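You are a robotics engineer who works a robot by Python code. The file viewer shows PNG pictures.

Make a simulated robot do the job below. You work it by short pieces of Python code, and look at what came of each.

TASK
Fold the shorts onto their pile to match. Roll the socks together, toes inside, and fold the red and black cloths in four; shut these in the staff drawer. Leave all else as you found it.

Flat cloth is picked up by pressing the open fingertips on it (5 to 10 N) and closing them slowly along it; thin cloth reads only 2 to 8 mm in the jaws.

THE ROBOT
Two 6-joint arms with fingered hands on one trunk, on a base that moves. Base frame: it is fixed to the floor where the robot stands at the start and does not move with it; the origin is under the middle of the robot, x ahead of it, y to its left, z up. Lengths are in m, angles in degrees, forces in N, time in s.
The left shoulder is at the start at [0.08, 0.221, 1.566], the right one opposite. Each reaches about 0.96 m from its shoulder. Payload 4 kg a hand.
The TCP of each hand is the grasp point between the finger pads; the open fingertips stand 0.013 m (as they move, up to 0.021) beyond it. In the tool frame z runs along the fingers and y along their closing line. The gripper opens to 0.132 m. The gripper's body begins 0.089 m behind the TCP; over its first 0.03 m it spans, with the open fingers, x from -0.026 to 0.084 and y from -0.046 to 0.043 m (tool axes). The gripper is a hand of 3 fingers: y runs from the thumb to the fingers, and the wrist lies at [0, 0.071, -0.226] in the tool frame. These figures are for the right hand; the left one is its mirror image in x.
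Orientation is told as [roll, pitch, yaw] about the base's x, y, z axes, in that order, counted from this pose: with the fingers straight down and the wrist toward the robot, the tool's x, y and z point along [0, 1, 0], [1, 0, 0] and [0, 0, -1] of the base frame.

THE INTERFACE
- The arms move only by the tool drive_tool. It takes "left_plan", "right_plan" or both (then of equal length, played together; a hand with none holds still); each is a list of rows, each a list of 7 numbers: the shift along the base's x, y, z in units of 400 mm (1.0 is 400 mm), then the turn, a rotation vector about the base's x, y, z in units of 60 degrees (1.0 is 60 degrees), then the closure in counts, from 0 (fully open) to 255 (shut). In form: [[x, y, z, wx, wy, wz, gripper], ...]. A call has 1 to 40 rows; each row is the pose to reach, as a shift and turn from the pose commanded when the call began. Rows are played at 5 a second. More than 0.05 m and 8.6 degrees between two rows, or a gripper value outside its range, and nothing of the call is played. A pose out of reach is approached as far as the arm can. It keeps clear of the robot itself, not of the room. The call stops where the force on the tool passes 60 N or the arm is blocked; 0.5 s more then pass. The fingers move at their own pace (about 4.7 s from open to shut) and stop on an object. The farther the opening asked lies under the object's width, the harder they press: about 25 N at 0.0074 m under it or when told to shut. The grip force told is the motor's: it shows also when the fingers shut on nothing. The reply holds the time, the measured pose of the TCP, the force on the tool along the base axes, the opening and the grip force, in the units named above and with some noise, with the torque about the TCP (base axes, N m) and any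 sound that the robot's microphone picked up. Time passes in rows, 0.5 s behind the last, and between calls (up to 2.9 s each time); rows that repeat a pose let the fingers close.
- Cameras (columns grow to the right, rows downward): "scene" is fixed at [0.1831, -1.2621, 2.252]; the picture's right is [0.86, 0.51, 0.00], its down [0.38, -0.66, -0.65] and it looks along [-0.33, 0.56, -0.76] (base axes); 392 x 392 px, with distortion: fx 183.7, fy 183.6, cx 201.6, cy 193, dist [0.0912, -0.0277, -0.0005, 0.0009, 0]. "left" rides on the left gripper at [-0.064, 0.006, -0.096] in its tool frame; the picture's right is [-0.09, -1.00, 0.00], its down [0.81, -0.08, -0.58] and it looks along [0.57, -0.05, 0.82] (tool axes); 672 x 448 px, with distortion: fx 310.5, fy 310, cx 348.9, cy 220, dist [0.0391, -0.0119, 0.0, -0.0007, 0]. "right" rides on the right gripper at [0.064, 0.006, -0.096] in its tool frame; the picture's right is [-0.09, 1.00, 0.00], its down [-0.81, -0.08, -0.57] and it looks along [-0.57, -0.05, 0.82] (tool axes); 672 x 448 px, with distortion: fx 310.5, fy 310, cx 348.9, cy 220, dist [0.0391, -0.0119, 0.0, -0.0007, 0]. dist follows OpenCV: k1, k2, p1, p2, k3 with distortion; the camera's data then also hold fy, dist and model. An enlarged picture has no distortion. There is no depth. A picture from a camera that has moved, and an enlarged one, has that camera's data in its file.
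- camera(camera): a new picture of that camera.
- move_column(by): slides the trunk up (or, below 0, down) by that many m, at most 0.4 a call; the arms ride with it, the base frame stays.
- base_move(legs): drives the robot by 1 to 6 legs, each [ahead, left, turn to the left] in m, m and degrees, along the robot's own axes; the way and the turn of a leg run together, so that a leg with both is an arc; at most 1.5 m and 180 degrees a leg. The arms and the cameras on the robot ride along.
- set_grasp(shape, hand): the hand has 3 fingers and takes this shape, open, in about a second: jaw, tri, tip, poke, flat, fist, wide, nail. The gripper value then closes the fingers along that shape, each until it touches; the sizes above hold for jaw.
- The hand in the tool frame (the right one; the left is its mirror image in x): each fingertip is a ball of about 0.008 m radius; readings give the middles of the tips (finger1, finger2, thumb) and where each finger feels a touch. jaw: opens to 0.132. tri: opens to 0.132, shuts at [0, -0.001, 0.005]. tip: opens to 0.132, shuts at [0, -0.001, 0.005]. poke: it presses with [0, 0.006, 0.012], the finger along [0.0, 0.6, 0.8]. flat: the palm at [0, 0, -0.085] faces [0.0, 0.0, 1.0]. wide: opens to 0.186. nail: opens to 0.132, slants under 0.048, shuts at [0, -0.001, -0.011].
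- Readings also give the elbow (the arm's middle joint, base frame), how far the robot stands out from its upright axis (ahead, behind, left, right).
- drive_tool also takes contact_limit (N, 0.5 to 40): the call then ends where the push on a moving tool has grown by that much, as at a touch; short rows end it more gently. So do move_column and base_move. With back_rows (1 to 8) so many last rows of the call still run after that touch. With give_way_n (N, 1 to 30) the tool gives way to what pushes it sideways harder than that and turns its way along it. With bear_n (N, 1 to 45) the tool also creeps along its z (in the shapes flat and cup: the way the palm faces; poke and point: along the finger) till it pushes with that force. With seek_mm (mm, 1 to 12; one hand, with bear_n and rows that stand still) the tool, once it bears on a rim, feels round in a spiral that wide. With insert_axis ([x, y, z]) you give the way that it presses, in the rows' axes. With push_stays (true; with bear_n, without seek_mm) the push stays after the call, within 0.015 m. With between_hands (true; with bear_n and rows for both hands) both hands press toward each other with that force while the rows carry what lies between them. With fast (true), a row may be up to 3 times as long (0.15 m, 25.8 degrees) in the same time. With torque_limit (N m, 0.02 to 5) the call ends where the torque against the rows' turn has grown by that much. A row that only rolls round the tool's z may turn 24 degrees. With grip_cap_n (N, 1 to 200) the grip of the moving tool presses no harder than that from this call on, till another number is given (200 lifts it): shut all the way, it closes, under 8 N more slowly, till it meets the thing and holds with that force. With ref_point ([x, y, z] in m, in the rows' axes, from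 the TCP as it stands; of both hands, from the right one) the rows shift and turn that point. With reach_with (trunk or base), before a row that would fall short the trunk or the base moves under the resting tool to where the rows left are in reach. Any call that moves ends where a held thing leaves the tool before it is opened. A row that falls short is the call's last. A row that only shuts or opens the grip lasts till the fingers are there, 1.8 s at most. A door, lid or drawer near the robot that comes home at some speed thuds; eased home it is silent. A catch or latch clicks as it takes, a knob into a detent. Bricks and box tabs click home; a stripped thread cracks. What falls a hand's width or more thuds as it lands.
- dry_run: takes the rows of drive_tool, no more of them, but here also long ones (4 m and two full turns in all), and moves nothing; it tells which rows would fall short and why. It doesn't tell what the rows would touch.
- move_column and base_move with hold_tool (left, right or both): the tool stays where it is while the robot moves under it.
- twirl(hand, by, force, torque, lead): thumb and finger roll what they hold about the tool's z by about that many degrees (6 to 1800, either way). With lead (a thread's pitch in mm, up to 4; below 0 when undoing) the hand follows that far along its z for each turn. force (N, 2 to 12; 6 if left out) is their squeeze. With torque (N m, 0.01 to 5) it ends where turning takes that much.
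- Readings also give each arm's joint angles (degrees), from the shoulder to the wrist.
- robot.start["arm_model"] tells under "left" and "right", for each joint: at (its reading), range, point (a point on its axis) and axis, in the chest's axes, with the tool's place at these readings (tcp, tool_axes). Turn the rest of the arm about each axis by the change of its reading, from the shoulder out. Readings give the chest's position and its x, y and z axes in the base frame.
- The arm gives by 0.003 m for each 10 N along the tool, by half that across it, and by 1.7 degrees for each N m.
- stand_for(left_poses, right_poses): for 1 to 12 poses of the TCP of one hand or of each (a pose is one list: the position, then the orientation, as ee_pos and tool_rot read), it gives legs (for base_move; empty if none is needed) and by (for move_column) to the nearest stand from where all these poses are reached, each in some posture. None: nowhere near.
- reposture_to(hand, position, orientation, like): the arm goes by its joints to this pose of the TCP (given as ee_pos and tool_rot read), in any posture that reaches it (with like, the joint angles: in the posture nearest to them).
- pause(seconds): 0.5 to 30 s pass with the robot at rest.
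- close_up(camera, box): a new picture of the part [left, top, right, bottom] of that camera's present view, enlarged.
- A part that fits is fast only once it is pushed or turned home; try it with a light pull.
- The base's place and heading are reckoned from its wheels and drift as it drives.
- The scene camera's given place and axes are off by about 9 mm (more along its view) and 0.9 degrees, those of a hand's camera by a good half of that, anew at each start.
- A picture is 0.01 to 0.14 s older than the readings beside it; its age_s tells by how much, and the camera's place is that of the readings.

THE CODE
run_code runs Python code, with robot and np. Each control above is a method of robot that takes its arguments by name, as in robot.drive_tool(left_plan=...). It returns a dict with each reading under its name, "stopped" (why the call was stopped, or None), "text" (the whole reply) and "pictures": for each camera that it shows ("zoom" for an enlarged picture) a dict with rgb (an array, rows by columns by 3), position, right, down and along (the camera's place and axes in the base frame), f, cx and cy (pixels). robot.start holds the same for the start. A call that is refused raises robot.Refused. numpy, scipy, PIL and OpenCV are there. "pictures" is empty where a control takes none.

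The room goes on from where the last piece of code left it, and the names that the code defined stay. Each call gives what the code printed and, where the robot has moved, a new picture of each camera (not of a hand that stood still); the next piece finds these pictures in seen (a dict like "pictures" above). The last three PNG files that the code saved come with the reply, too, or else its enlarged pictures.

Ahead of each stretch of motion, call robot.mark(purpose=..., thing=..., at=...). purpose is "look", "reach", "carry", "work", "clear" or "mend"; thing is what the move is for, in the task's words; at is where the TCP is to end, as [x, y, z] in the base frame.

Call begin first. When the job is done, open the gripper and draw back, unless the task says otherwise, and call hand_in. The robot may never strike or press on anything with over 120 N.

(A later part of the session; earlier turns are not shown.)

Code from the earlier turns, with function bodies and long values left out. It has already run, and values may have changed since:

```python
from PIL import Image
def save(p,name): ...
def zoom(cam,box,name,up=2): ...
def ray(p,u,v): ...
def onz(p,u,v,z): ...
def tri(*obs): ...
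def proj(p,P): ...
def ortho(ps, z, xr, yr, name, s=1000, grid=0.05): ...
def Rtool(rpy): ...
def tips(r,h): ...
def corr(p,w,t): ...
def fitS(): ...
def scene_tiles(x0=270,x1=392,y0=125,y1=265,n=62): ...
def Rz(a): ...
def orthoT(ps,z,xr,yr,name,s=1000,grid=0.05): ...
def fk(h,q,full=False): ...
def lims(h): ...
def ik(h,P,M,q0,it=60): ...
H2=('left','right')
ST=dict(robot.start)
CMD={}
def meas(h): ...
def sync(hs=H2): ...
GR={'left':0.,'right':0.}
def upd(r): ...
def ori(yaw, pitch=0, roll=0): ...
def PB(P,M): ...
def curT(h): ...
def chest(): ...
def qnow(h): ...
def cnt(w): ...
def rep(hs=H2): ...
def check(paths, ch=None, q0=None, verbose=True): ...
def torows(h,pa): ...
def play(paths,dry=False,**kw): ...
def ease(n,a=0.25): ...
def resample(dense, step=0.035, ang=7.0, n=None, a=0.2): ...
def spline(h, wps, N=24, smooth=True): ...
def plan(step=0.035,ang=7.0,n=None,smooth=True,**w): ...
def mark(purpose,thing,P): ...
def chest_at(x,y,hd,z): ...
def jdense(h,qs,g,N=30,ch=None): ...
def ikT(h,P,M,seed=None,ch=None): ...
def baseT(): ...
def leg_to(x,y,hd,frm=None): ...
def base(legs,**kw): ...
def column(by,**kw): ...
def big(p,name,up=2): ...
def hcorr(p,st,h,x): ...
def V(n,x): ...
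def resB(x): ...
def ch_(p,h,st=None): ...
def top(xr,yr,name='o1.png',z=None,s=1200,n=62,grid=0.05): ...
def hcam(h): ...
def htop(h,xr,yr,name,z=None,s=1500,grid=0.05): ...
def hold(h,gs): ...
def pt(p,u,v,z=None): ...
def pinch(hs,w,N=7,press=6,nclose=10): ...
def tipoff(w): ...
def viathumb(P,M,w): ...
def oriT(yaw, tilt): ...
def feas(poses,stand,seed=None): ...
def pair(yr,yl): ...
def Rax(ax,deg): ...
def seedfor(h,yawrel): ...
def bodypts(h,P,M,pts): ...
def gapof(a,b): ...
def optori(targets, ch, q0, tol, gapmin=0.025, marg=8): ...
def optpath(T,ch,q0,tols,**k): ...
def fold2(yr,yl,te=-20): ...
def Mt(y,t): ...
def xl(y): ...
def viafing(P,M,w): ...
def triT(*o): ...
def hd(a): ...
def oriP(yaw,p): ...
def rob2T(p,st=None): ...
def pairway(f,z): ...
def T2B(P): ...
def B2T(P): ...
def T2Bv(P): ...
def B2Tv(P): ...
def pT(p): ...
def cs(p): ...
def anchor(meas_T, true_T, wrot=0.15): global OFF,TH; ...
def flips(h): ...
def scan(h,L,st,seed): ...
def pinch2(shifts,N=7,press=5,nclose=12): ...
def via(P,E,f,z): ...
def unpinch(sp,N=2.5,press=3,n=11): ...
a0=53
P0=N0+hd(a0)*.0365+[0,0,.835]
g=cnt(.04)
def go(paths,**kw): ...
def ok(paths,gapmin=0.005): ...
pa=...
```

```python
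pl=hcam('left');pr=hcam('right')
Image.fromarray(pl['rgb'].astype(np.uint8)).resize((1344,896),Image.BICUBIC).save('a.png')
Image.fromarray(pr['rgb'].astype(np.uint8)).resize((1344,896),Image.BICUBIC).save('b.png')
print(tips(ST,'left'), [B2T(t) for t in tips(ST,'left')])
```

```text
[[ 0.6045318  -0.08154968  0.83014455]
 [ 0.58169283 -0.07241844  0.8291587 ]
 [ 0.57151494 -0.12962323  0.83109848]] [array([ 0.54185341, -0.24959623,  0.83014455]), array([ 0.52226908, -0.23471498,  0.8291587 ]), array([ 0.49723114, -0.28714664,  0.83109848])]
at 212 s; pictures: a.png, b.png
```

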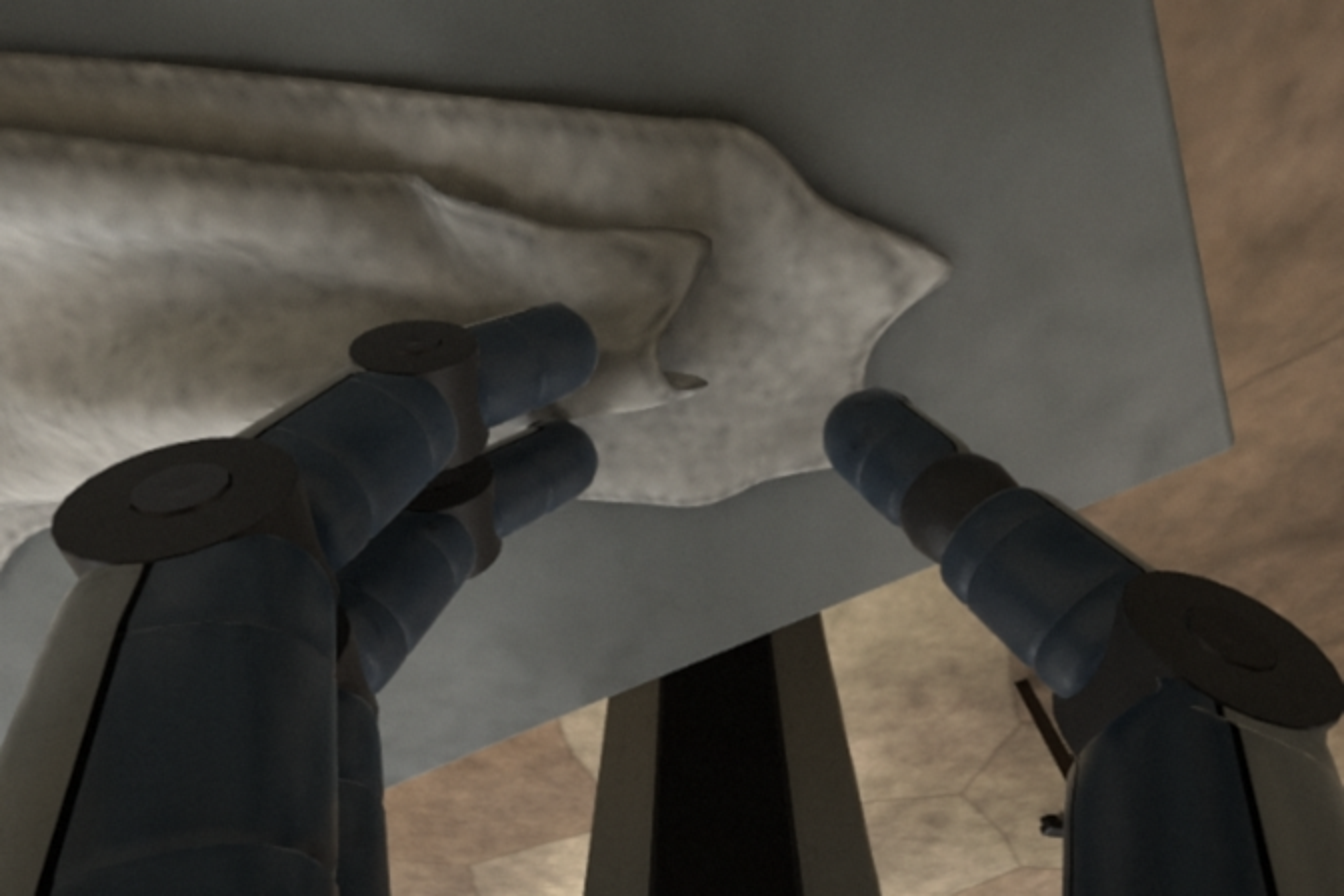

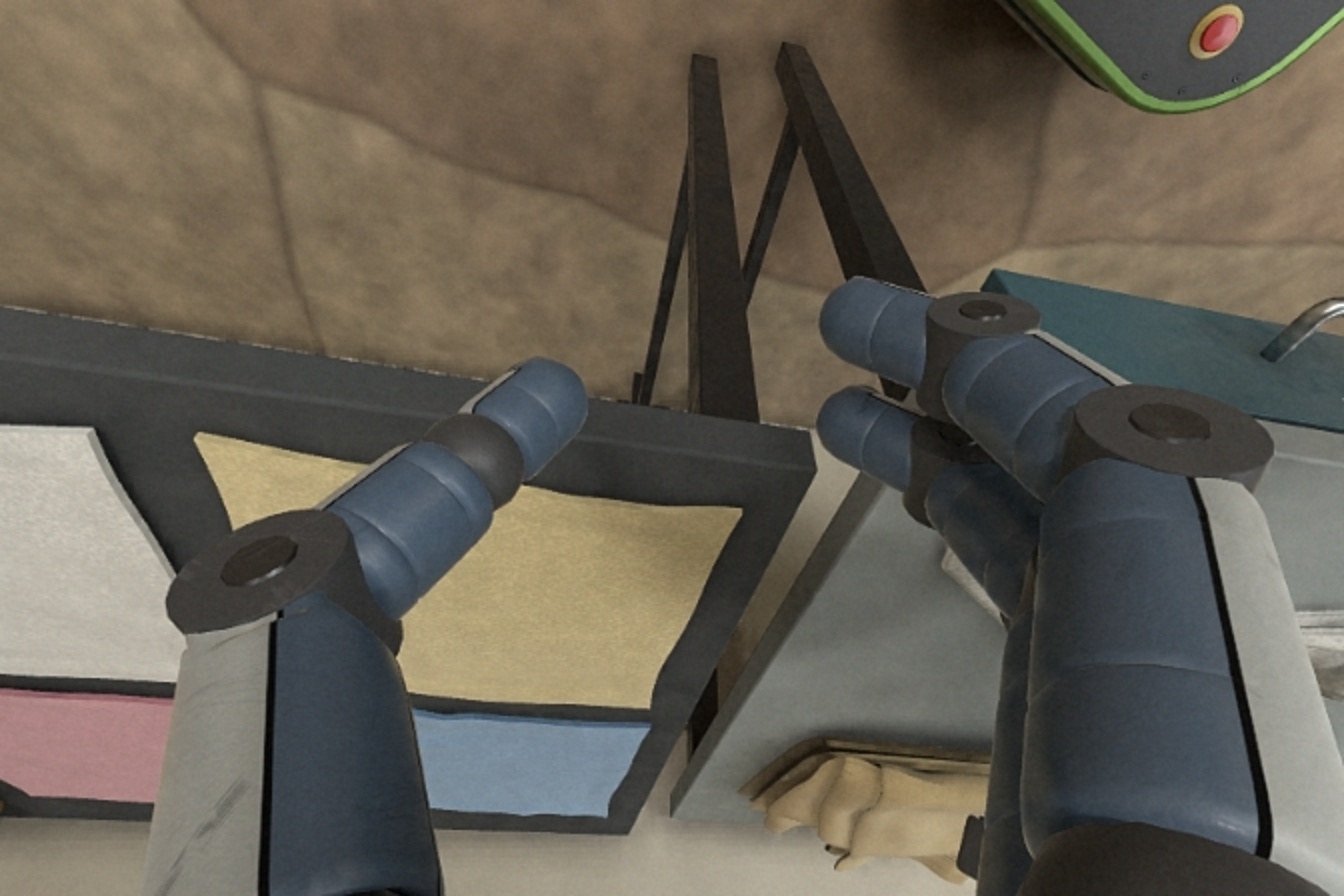

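```python
P0=np.array([0.5155,-0.2638,0.826])
mark('reach','socks (both toes)',P0+[0.012,0.016,-0.01])
go(plan(left=[(P0,oriT(53,-5),None)]))
r=pinch2({'left':hd(53)*.02},N=8)
print([B2T(t).round(4) for t in tips(ST,'left')])
z=zoom('scene',[293,197,343,247],'z1.png',2)
pl=hcam('left');Image.fromarray(pl['rgb'].astype(np.uint8)).resize((1344,896),Image.BICUBIC).save('a.png')
```

```text
t 217.8 stopped: None base [0.1242, 0.0245, -4.4] chest z 1.4408
  left T [ 0.5288 -0.2478  0.8172] rot [-0.3, -4.9, 68.2] F [-0.4, 1.1, 9.0] open 0.0 gf 24.8 q [-31.   14.5  75.4  34.3 -81.8 100.9]
[[[-0.0121, 0.003, 0.0044], [0.0115, 0.0038, 0.0052], [-0.0003, -0.009, 0.004]]]
[array([ 0.5405, -0.2525,  0.8131]), array([ 0.5223, -0.2375,  0.8123]), array([ 0.5239, -0.2549,  0.8124])]
at 218 s; pictures: scene, left, z1.png, a.png
```

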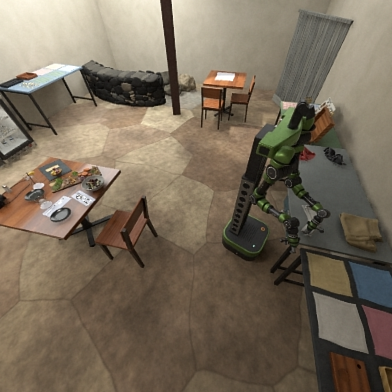

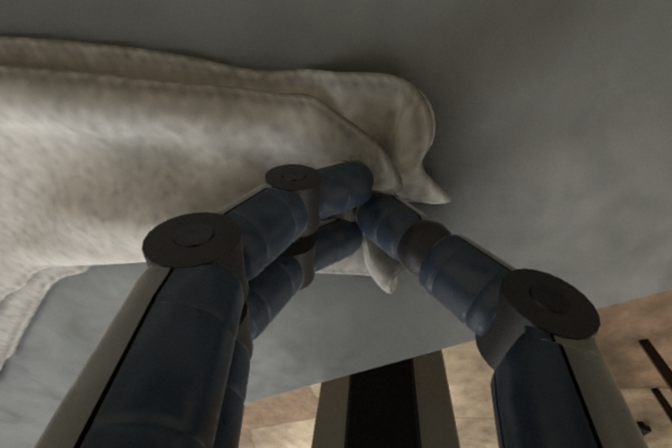

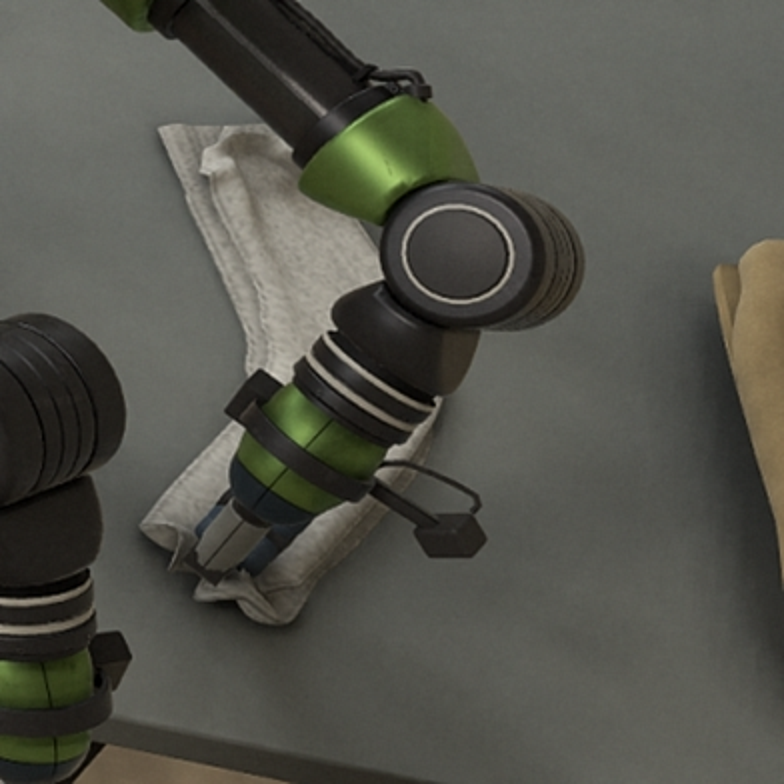

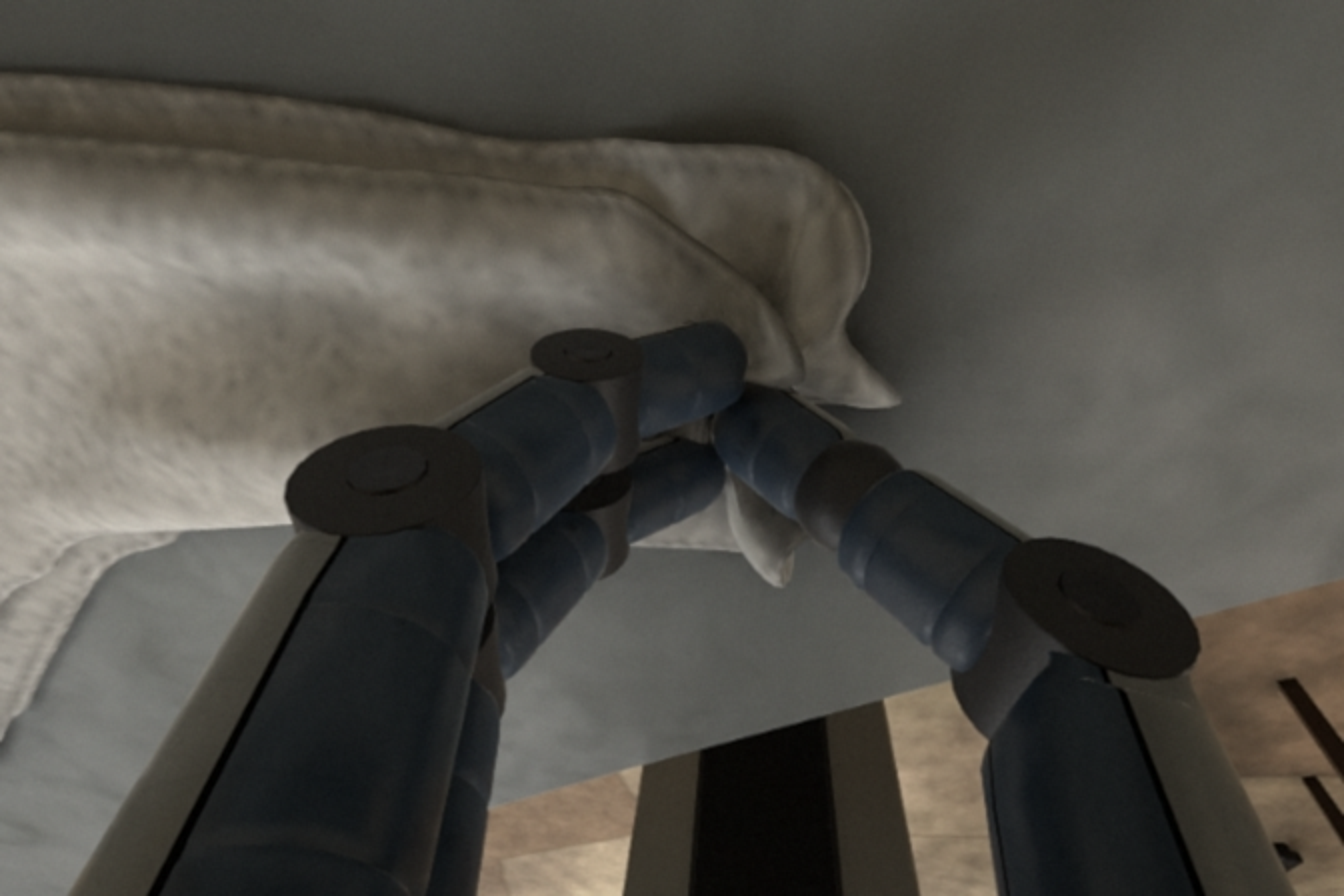

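```python
P,M=curT('left');u=hd(53)
mark('work','socks (roll, first turn)',P+u*0.06+[0,0,0.015])
go(plan(left=[(P+u*0.003+[0,0,0.015],oriT(53,0),255),(P+u*0.012+[0,0,0.035],oriT(53,12),255)],step=0.012,ang=5))
rep(['left']);print(ST['left_fingertips'])
z=zoom('scene',[293,197,343,247],'z1.png',2)
pl=hcam('left');Image.fromarray(pl['rgb'].astype(np.uint8)).resize((1344,896),Image.BICUBIC).save('a.png')
```

```text
t 219.6 stopped: None base [0.1241, 0.0244, -4.4] chest z 1.4408
  left T [ 0.5356 -0.2375  0.8491] rot [0.1, 12.2, 68.5] F [-0.6, 0.7, -0.3] open 0.0 gf 25.1 q [-21.6  12.3  79.6  52.  -87.6  94.2]
[[-0.0116, 0.0018, 0.0036], [0.0115, 0.0038, 0.0052], [0.0006, -0.0085, 0.003]]
at 220 s; pictures: scene, left, z1.png, a.png
```

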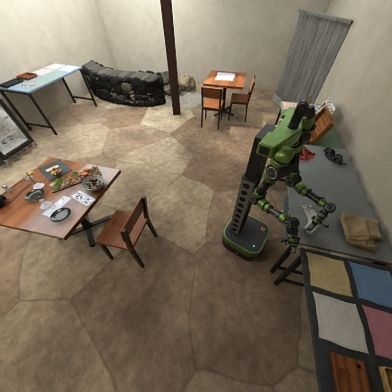

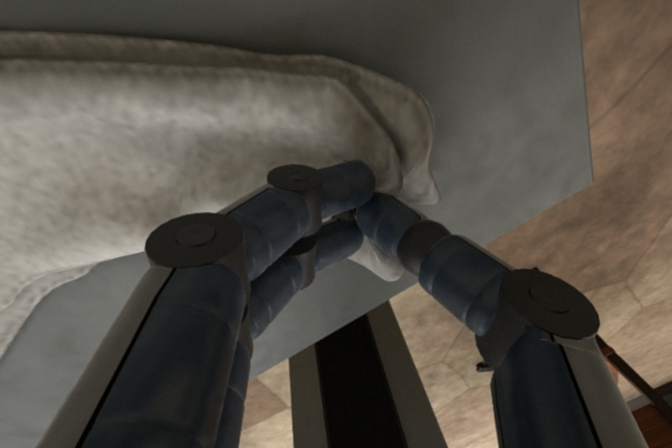

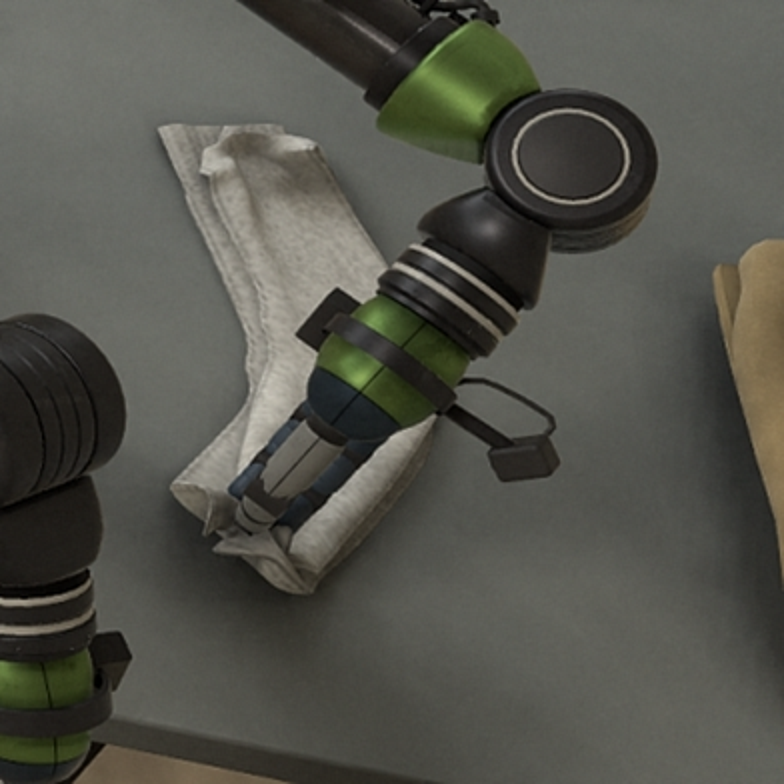

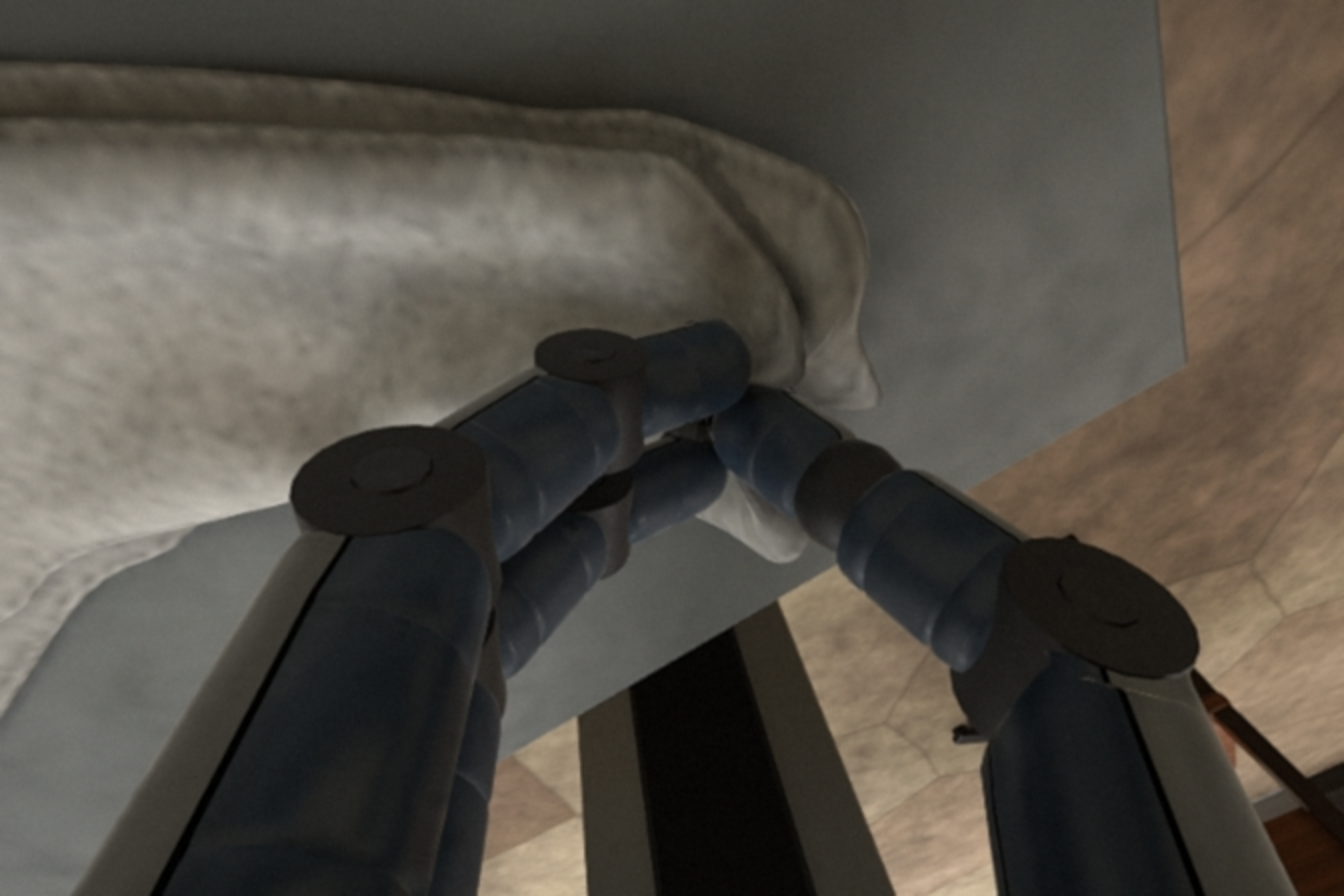

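```python
N0=np.array([0.493,-0.294,0]);u=hd(53)
P,M=curT('left');lat=P-N0-u*((P-N0)@u);lat[2]=0;print('s',(P-N0)@u,'lat',lat)
def S_(s,z): return N0+lat+u*s+[0,0,z]
w=[(S_(0.097,0.856),oriT(53,26),255),(S_(0.124,0.850),oriT(53,40),255),(S_(0.142,0.831),oriT(53,50),255)]
pa=plan(left=w,step=0.012,ang=5);check(pa)
go(pa)
rep(['left']);print(ST['left_fingertips'])
z=zoom('scene',[293,197,343,247],'z1.png',2)
pl=hcam('left');Image.fromarray(pl['rgb'].astype(np.uint8)).resize((1344,896),Image.BICUBIC).save('a.png')
```

```text
s 0.07044593169041337 lat [ 0.00065223 -0.00049149  0.        ]
left n 10 maxerr 0.0001 bad [] margin [87. 79. 32. 82. 11. 79.] maxdq 10 wall 0.770 low 0.800 qend [  -0.   27.   34.   82. -104.   59.]
t 222.4 stopped: None base [0.1241, 0.0244, -4.4] chest z 1.4408
  left T [ 0.5783 -0.1802  0.8277] rot [0.3, 50.2, 68.4] F [-1.2, 0.7, 2.7] open 0.0 gf 24.4 q [  -0.5   26.6   33.4   81.5 -104.7   59. ]
[[-0.0116, 0.0018, 0.0036], [0.0125, 0.0026, 0.0038], [0.0006, -0.0085, 0.003]]
at 223 s; pictures: scene, left, z1.png, a.png
```

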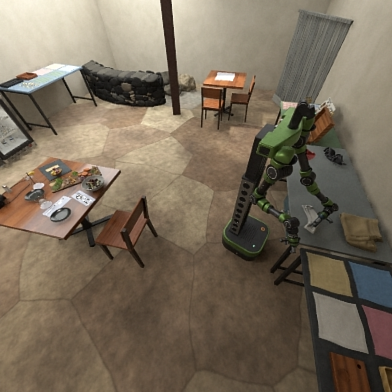

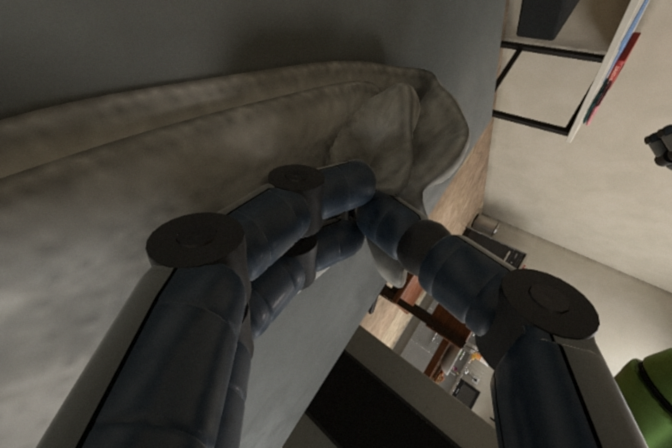

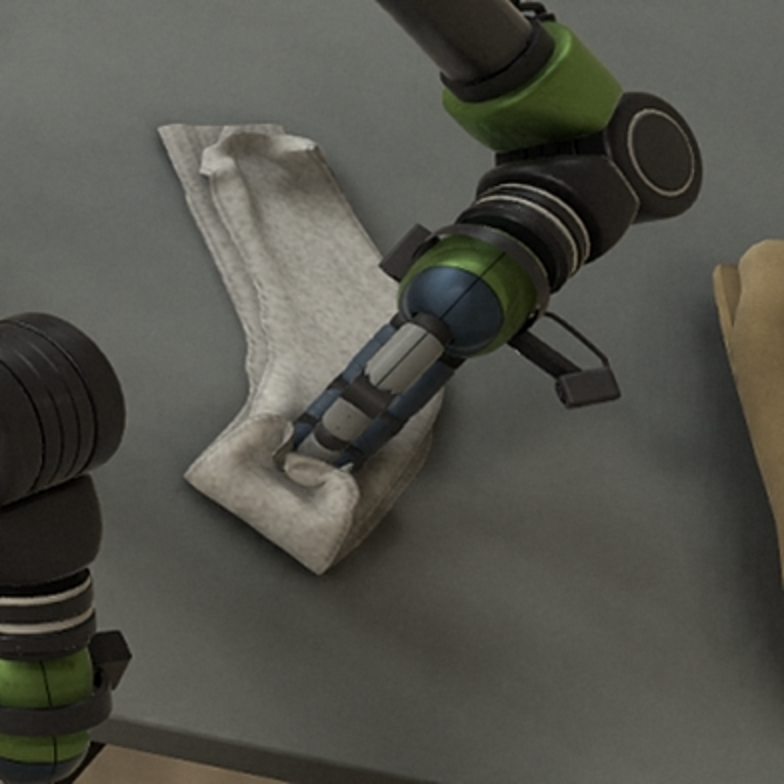

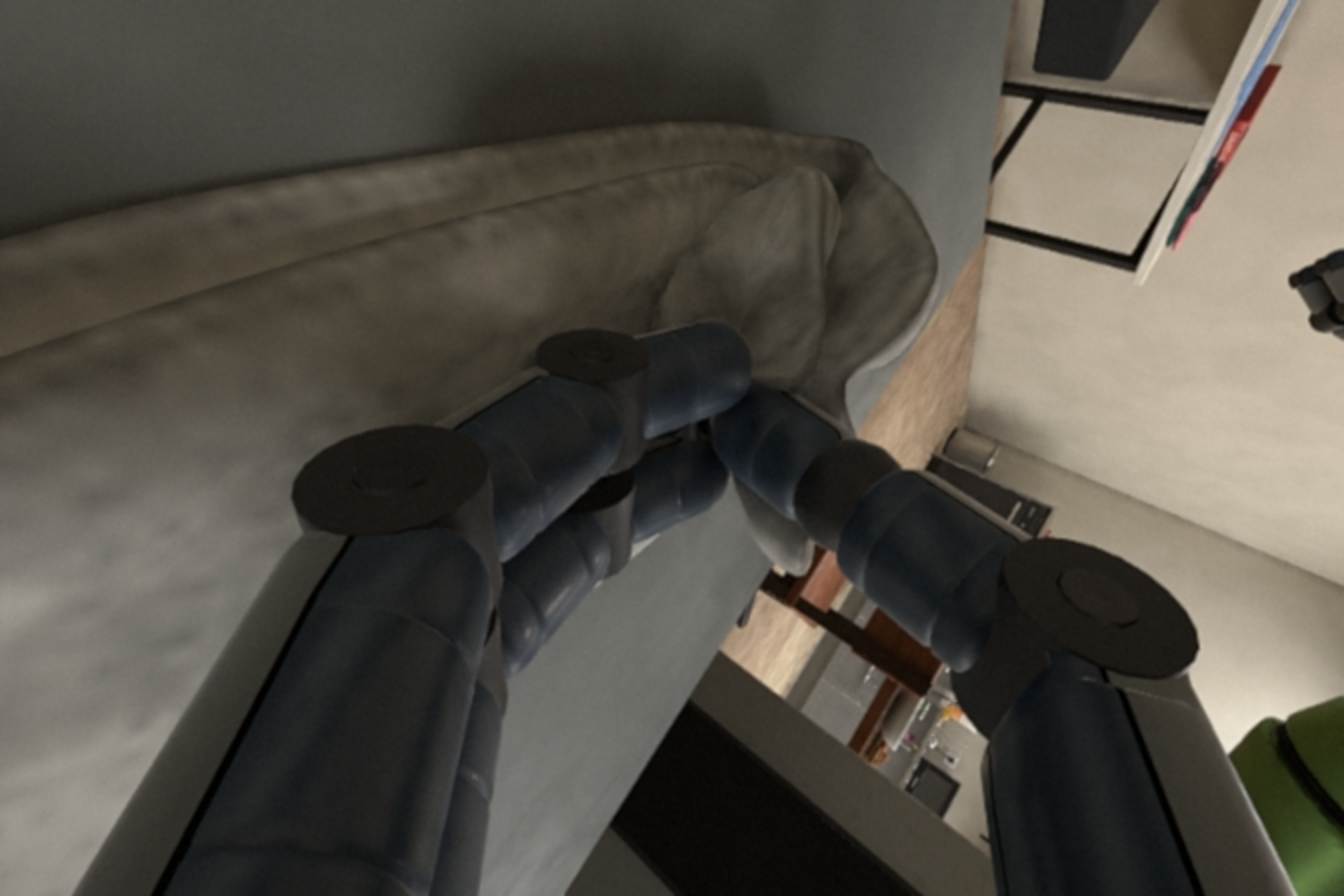

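```python
P,M=curT('left')
mark('clear','socks (roll)',S_(0.12,0.875))
P1=P-M@np.array([0,0.017,0])+u*0.002
w=[(P1,M,cnt(0.03))]
go(plan(left=w,step=0.004,smooth=False))
P2=P1+u*0.025+[0,0,0.014]
w=[(P2,oriT(53,45),cnt(0.035)),(S_(0.16,0.885),oriT(53,22),cnt(0.05)),(S_(0.125,0.885),oriT(53,-10),cnt(0.06))]
go(plan(left=w,step=0.015,ang=7))
rep(['left']);print(ST['left_fingertips'])
z=zoom('scene',[293,197,343,247],'z1.png',2)
pl=hcam('left');Image.fromarray(pl['rgb'].astype(np.uint8)).resize((1344,896),Image.BICUBIC).save('a.png')
```

```text
t 227.3 stopped: None base [0.1241, 0.0244, -4.4] chest z 1.4408
  left T [ 0.5682 -0.1944  0.8821] rot [0.0, -9.9, 68.6] F [0.8, 1.1, -0.1] open 0.0596 gf 0.0 q [-25.5  12.8  89.1  29.9 -96.  103.3]
[[-0.0122, 0.0379, 0.0049], [0.0117, 0.0373, 0.0054], [-0.0004, -0.0398, 0.0039]]
at 227 s; pictures: scene, left, z1.png, a.png
```

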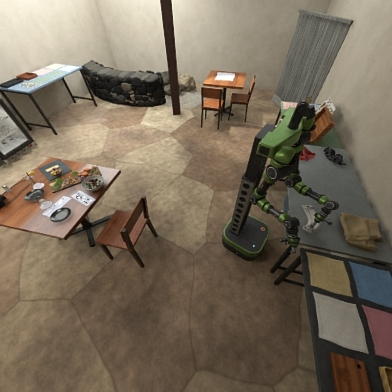

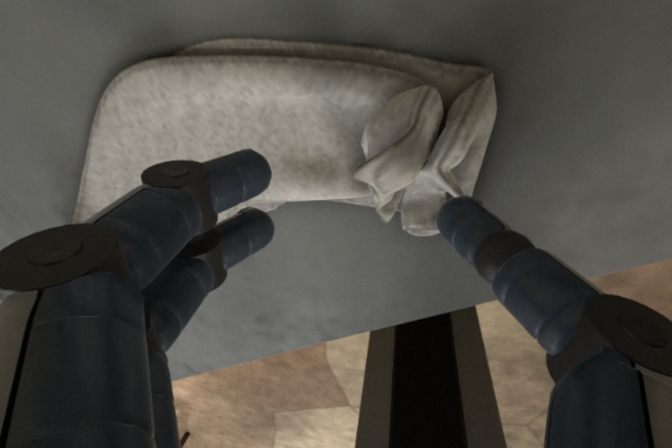

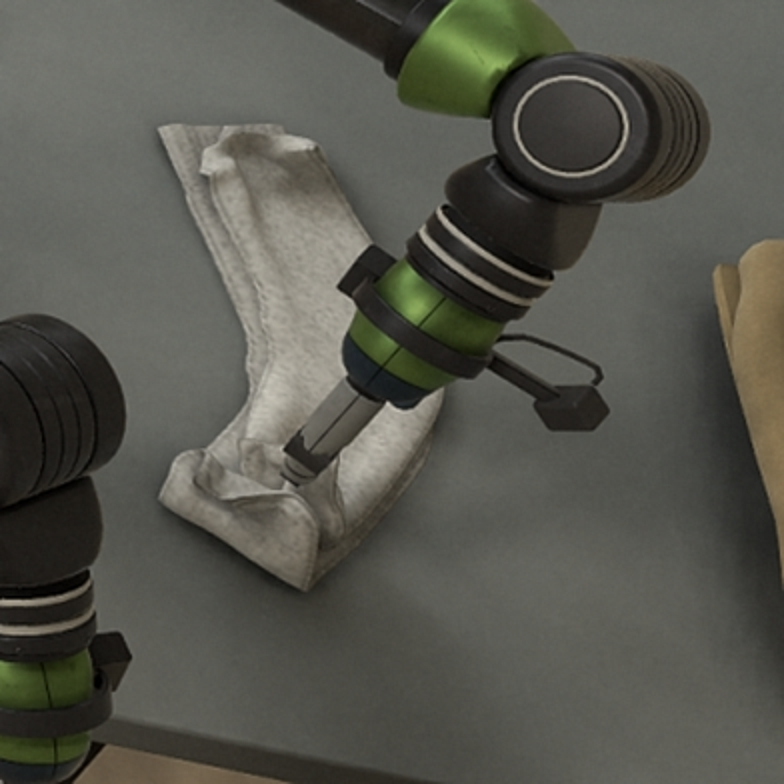

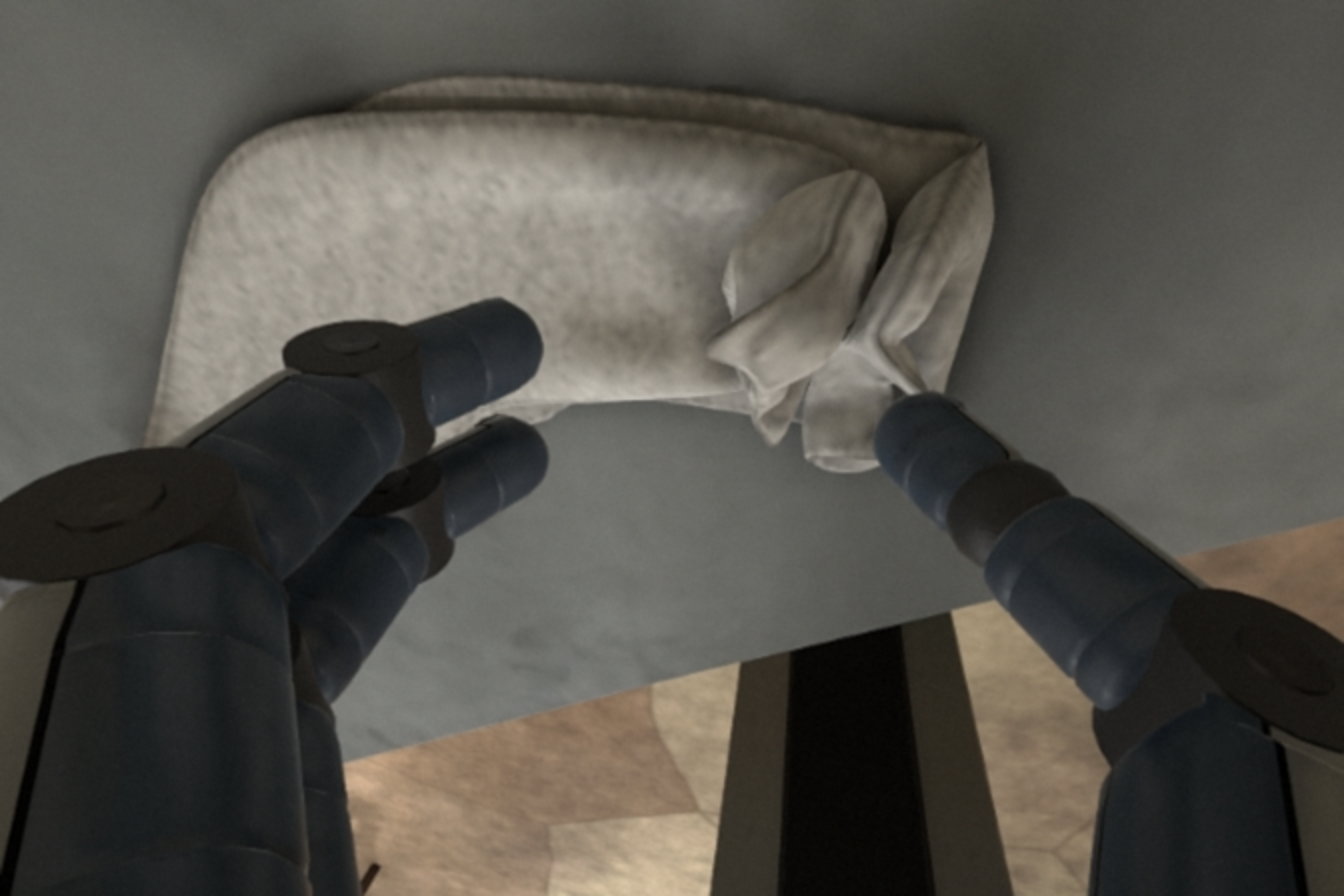

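```python
zs=cs(z)
def sl(P): 
    d=np.array(P)-N0;v=np.array([-u[1],u[0],0]);return np.round([d@u,d@v,P[2]],4)
for n,(a,b) in {'outer':(308,590),'inner':(162,497)}.items():
    print(n,sl(pt(zs,a,b,0.805)))
for n,(a,b,zz) in {'outer':(985,140,0.805),'Btip':(708,355,0.82),'Bfold':(860,172,0.815),'heelB':(215,180,0.81),'ankle':(565,405,0.805)}.items():
    Q=pt(pl,a/2,b/2,zz);print(n,Q.round(4),sl(Q))
```

```text
outer [ 0.0799 -0.0389  0.805 ]
inner [0.0704 0.0437 0.805 ]
outer [ 0.5725 -0.2569  0.805 ] [ 0.0775 -0.0412  0.805 ]
Btip [ 0.5598 -0.1767  0.82  ] [0.1339 0.0172 0.82  ]
Bfold [ 0.5821 -0.2304  0.815 ] [ 0.1044 -0.0329  0.815 ]
heelB [ 0.6656 -0.0746  0.81  ] [ 0.2791 -0.0058  0.81  ]
ankle [ 0.5604 -0.1179  0.805 ] [0.1812 0.0522 0.805 ]
at 227 s; pictures: none, as the robot has not moved
```

```python
z=zoom('scene',[298,220,324,246],'z1.png',2);zs=cs(z)
zl=zoom('left',[320,50,530,260],'a.png',1)
print(zl['rgb'].shape, curT('left')[0], ST['time'])
```

```text
(448, 672, 3) [ 0.56887911 -0.19466205  0.885     ] 227.3
at 227 s; pictures: z1.png, a.png
```

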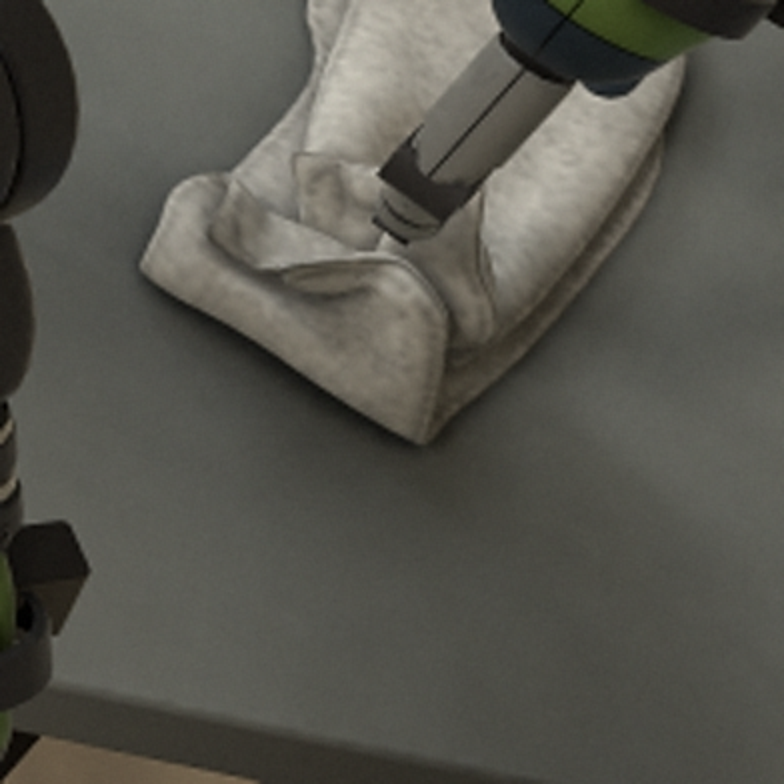

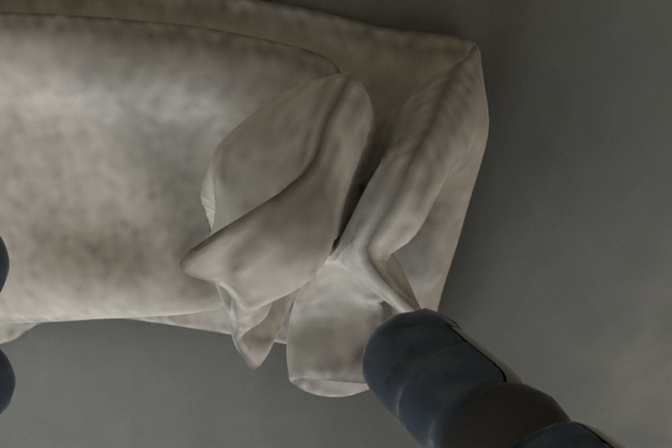

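```python
zl2=ch_(zl,'left')
for n,(a,b) in {'Aspike':((262,272),(420,308)),'Aridge':((400,258),(375,255)),'Binner':((297,155),(255,368)),'Acorner':((425,445),(478,45)),'Ainnertop':((190,178),(320,392))}.items():
    X,e=triT((zs,a[0],a[1]),(zl2,b[0],b[1]));print(n,sl(X),e)
```

```text
Aspike [0.0762 0.0179 0.8239] [0.0028, 0.0028]
Aridge [ 0.0939 -0.0044  0.8447] [0.0014, 0.0014]
Binner [0.1123 0.0341 0.8342] [0.0004, 0.0004]
Acorner [ 0.0779 -0.0399  0.8062] [0.0011, 0.0011]
Ainnertop [0.0931 0.0498 0.8193] [0.0016, 0.0016]
at 227 s; pictures: none, as the robot has not moved
```

```python
def toolpt(uu,vv,x=0.0):
    # pixel of the left hand camera -> tool frame point on plane x
    o=np.array([-0.064,0.006,-0.096]);r=np.array([-0.09,-1.0,0]);dn=np.array([0.81,-0.08,-0.58]);al=np.array([0.57,-0.05,0.82])
    d=al+r*(uu-348.9)/310.5+dn*(vv-220)/310;t=(x-o[0])/d[0];return (o+t*d).round(4)
print('closed thumb', toolpt(750/2,420/2),toolpt(850/2,490/2,-0.005),toolpt(1100/2,595/2,-0.011))
print('open06 thumb', toolpt(915/2,430/2),toolpt(1005/2,515/2,-0.005),toolpt(1285/2,660/2,-0.011))
print('closed fing', toolpt(715/2,360/2,-0.012),toolpt(592/2,352/2,-0.021),toolpt(388/2,475/2,-0.023))
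print('open06 fing', toolpt(505/2,340/2,-0.012),toolpt(350/2,345/2,-0.021),toolpt(110/2,510/2,-0.023))
def tf(o,h,th,fg,shut=False,yaw=None):
    # pose from thumb tip (s,z) and finger tips (s,z) in the vertical plane through o with heading h
    uu=hd(h);ds=fg[0]-th[0];dz=fg[1]-th[1];D=np.hypot(ds,dz);tilt=-np.degrees(np.arctan2(dz,ds))
    M=oriT(h,tilt);mid=np.array([o[0],o[1],0])+uu*(th[0]+fg[0])/2+[0,0,(th[1]+fg[1])/2]
    return (mid-M@np.array([0,0,0.0045]),M,255 if shut else cnt(max(D-0.017,0)))
O=N0+np.array([-u[1],u[0],0])*0.004
w=[tf(O,53,(0.035,0.860),(0.088,0.885)),tf(O,53,(0.018,0.822),(0.066,0.852)),tf(O,53,(0.032,0.812),(0.080,0.841)),tf(O,53,(0.058,0.812),(0.102,0.840)),tf(O,53,(0.078,0.812),(0.116,0.838))]
for P,M,g in w: print(sl(P),round(np.degrees(np.arcsin(-M[2,1])),1),round(g))
pa=plan(left=w,step=0.012,ang=6);check(pa)
```

```text
closed thumb [ 0.     -0.0097  0.0041] [-0.005  -0.023  -0.0216] [-0.011  -0.0473 -0.0459]
open06 thumb [ 0.     -0.0425  0.005 ] [-0.005  -0.0465 -0.025 ] [-0.011  -0.0643 -0.0539]
closed fing [-0.012  -0.0016  0.0045] [-0.021   0.018  -0.0135] [-0.023   0.0336 -0.0471]
open06 fing [-0.012   0.0364  0.0057] [-0.021   0.0513 -0.0173] [-0.023   0.0547 -0.0546]
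[0.0596 0.004  0.8766] -25.3 175
[0.0396 0.004  0.8408] -32.0 178
[0.0537 0.004  0.8304] -31.1 180
[0.0776 0.004  0.8298] -32.5 187
[0.0945 0.004  0.8287] -34.4 199
left n 17 maxerr 0.0001 bad [] margin [ 62.  79.  58. 135.  19.  55.] maxdq 4 wall 0.642 low 0.821 qend [-40.  19.  71.   5. -87. 113.]
at 227 s; pictures: none, as the robot has not moved
```

```python
CMD['left']=meas('left')
w=[tf(O,53,(0.035,0.858),(0.088,0.883)),tf(O,53,(0.018,0.821),(0.066,0.851)),tf(O,53,(0.032,0.8105),(0.080,0.840)),tf(O,53,(0.058,0.810),(0.102,0.839)),tf(O,53,(0.080,0.810),(0.117,0.837))]
mark('reach','socks (roll, second turn)',w[-1][0])
go(plan(left=w,step=0.012,ang=6))
rep(['left']);print([sl(B2T(t)) for t in tips(ST,'left')])
z=zoom('scene',[293,207,333,247],'z1.png',2)
pl=hcam('left');Image.fromarray(pl['rgb'].astype(np.uint8)).resize((1344,896),Image.BICUBIC).save('a.png')
```

```text
t 231.5 stopped: None base [0.1241, 0.0244, -4.4] chest z 1.4408
  left T [ 0.5473 -0.2152  0.8271] rot [0.2, -36.0, 68.5] F [1.6, -0.5, 1.3] open 0.0292 gf 0.0 q [-41.1  18.8  69.8   3.7 -87.  114. ]
[array([ 0.1167, -0.0083,  0.8362]), array([0.1166, 0.0163, 0.836 ]), array([0.0797, 0.0043, 0.8108])]
at 232 s; pictures: scene, left, z1.png, a.png
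```

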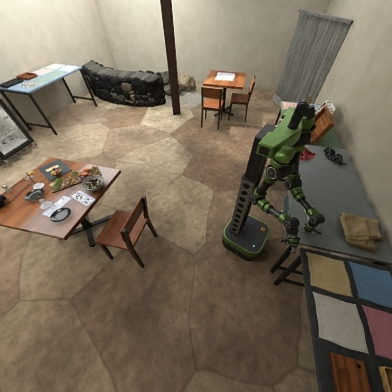

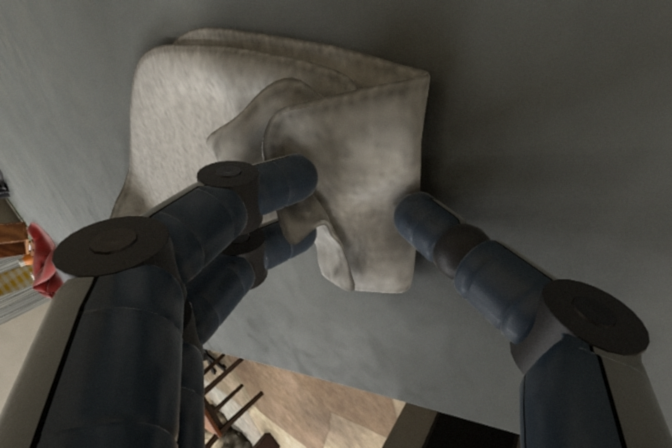

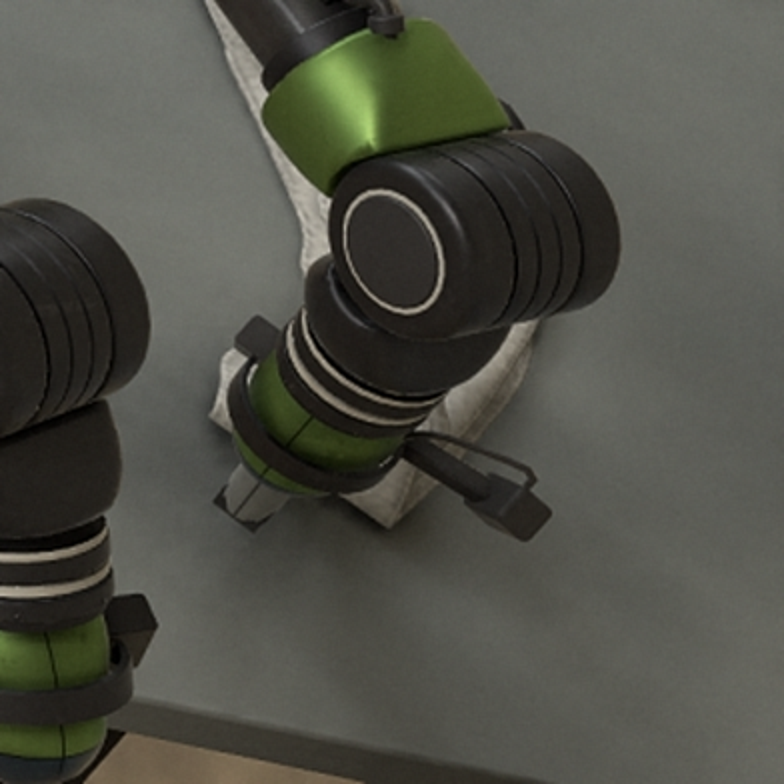

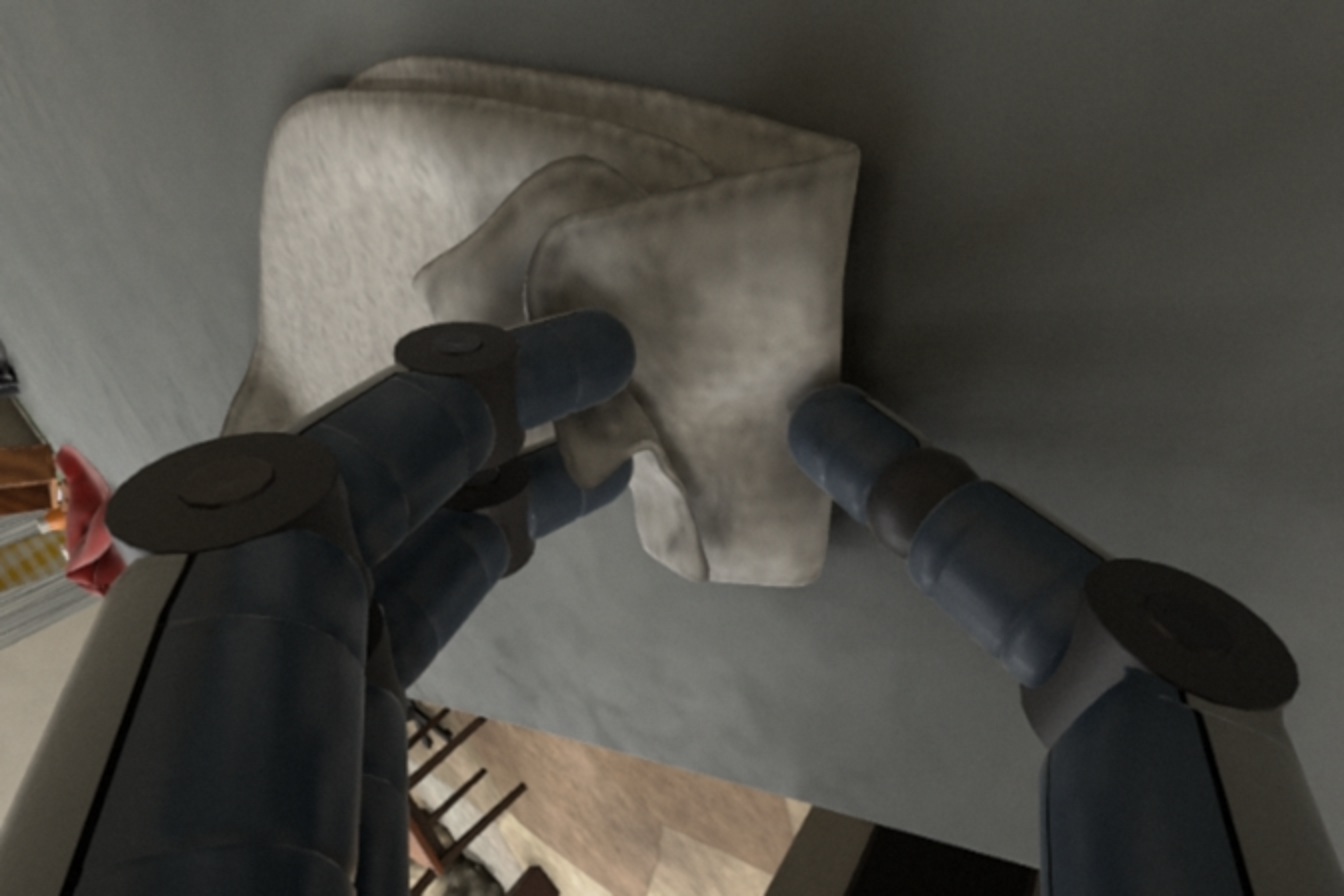

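```python
mark('work','socks (roll, second turn)',N0+u*0.17+[0,0,0.83])
w=[tf(O,53,(0.090,0.8095),(0.123,0.834)),tf(O,53,(0.102,0.8095),(0.127,0.831))]
go(plan(left=w,step=0.004,ang=4))
rep(['left']);print([sl(B2T(t)) for t in tips(ST,'left')])
z=zoom('scene',[293,207,333,247],'z1.png',2)
pl=hcam('left');Image.fromarray(pl['rgb'].astype(np.uint8)).resize((1344,896),Image.BICUBIC).save('a.png')
```

```text
t 233.8 stopped: None base [0.1241, 0.0244, -4.4] chest z 1.4408
  left T [ 0.5573 -0.2015  0.8235] rot [-0.1, -40.8, 68.7] F [1.9, 0.2, 1.1] open 0.0092 gf 0.6 q [-41.3  19.   67.7  -0.8 -86.9 114.4]
[array([ 0.1254, -0.0077,  0.8281]), array([0.1248, 0.0161, 0.8273]), array([0.1065, 0.0048, 0.8138])]
at 234 s; pictures: scene, left, z1.png, a.png
```

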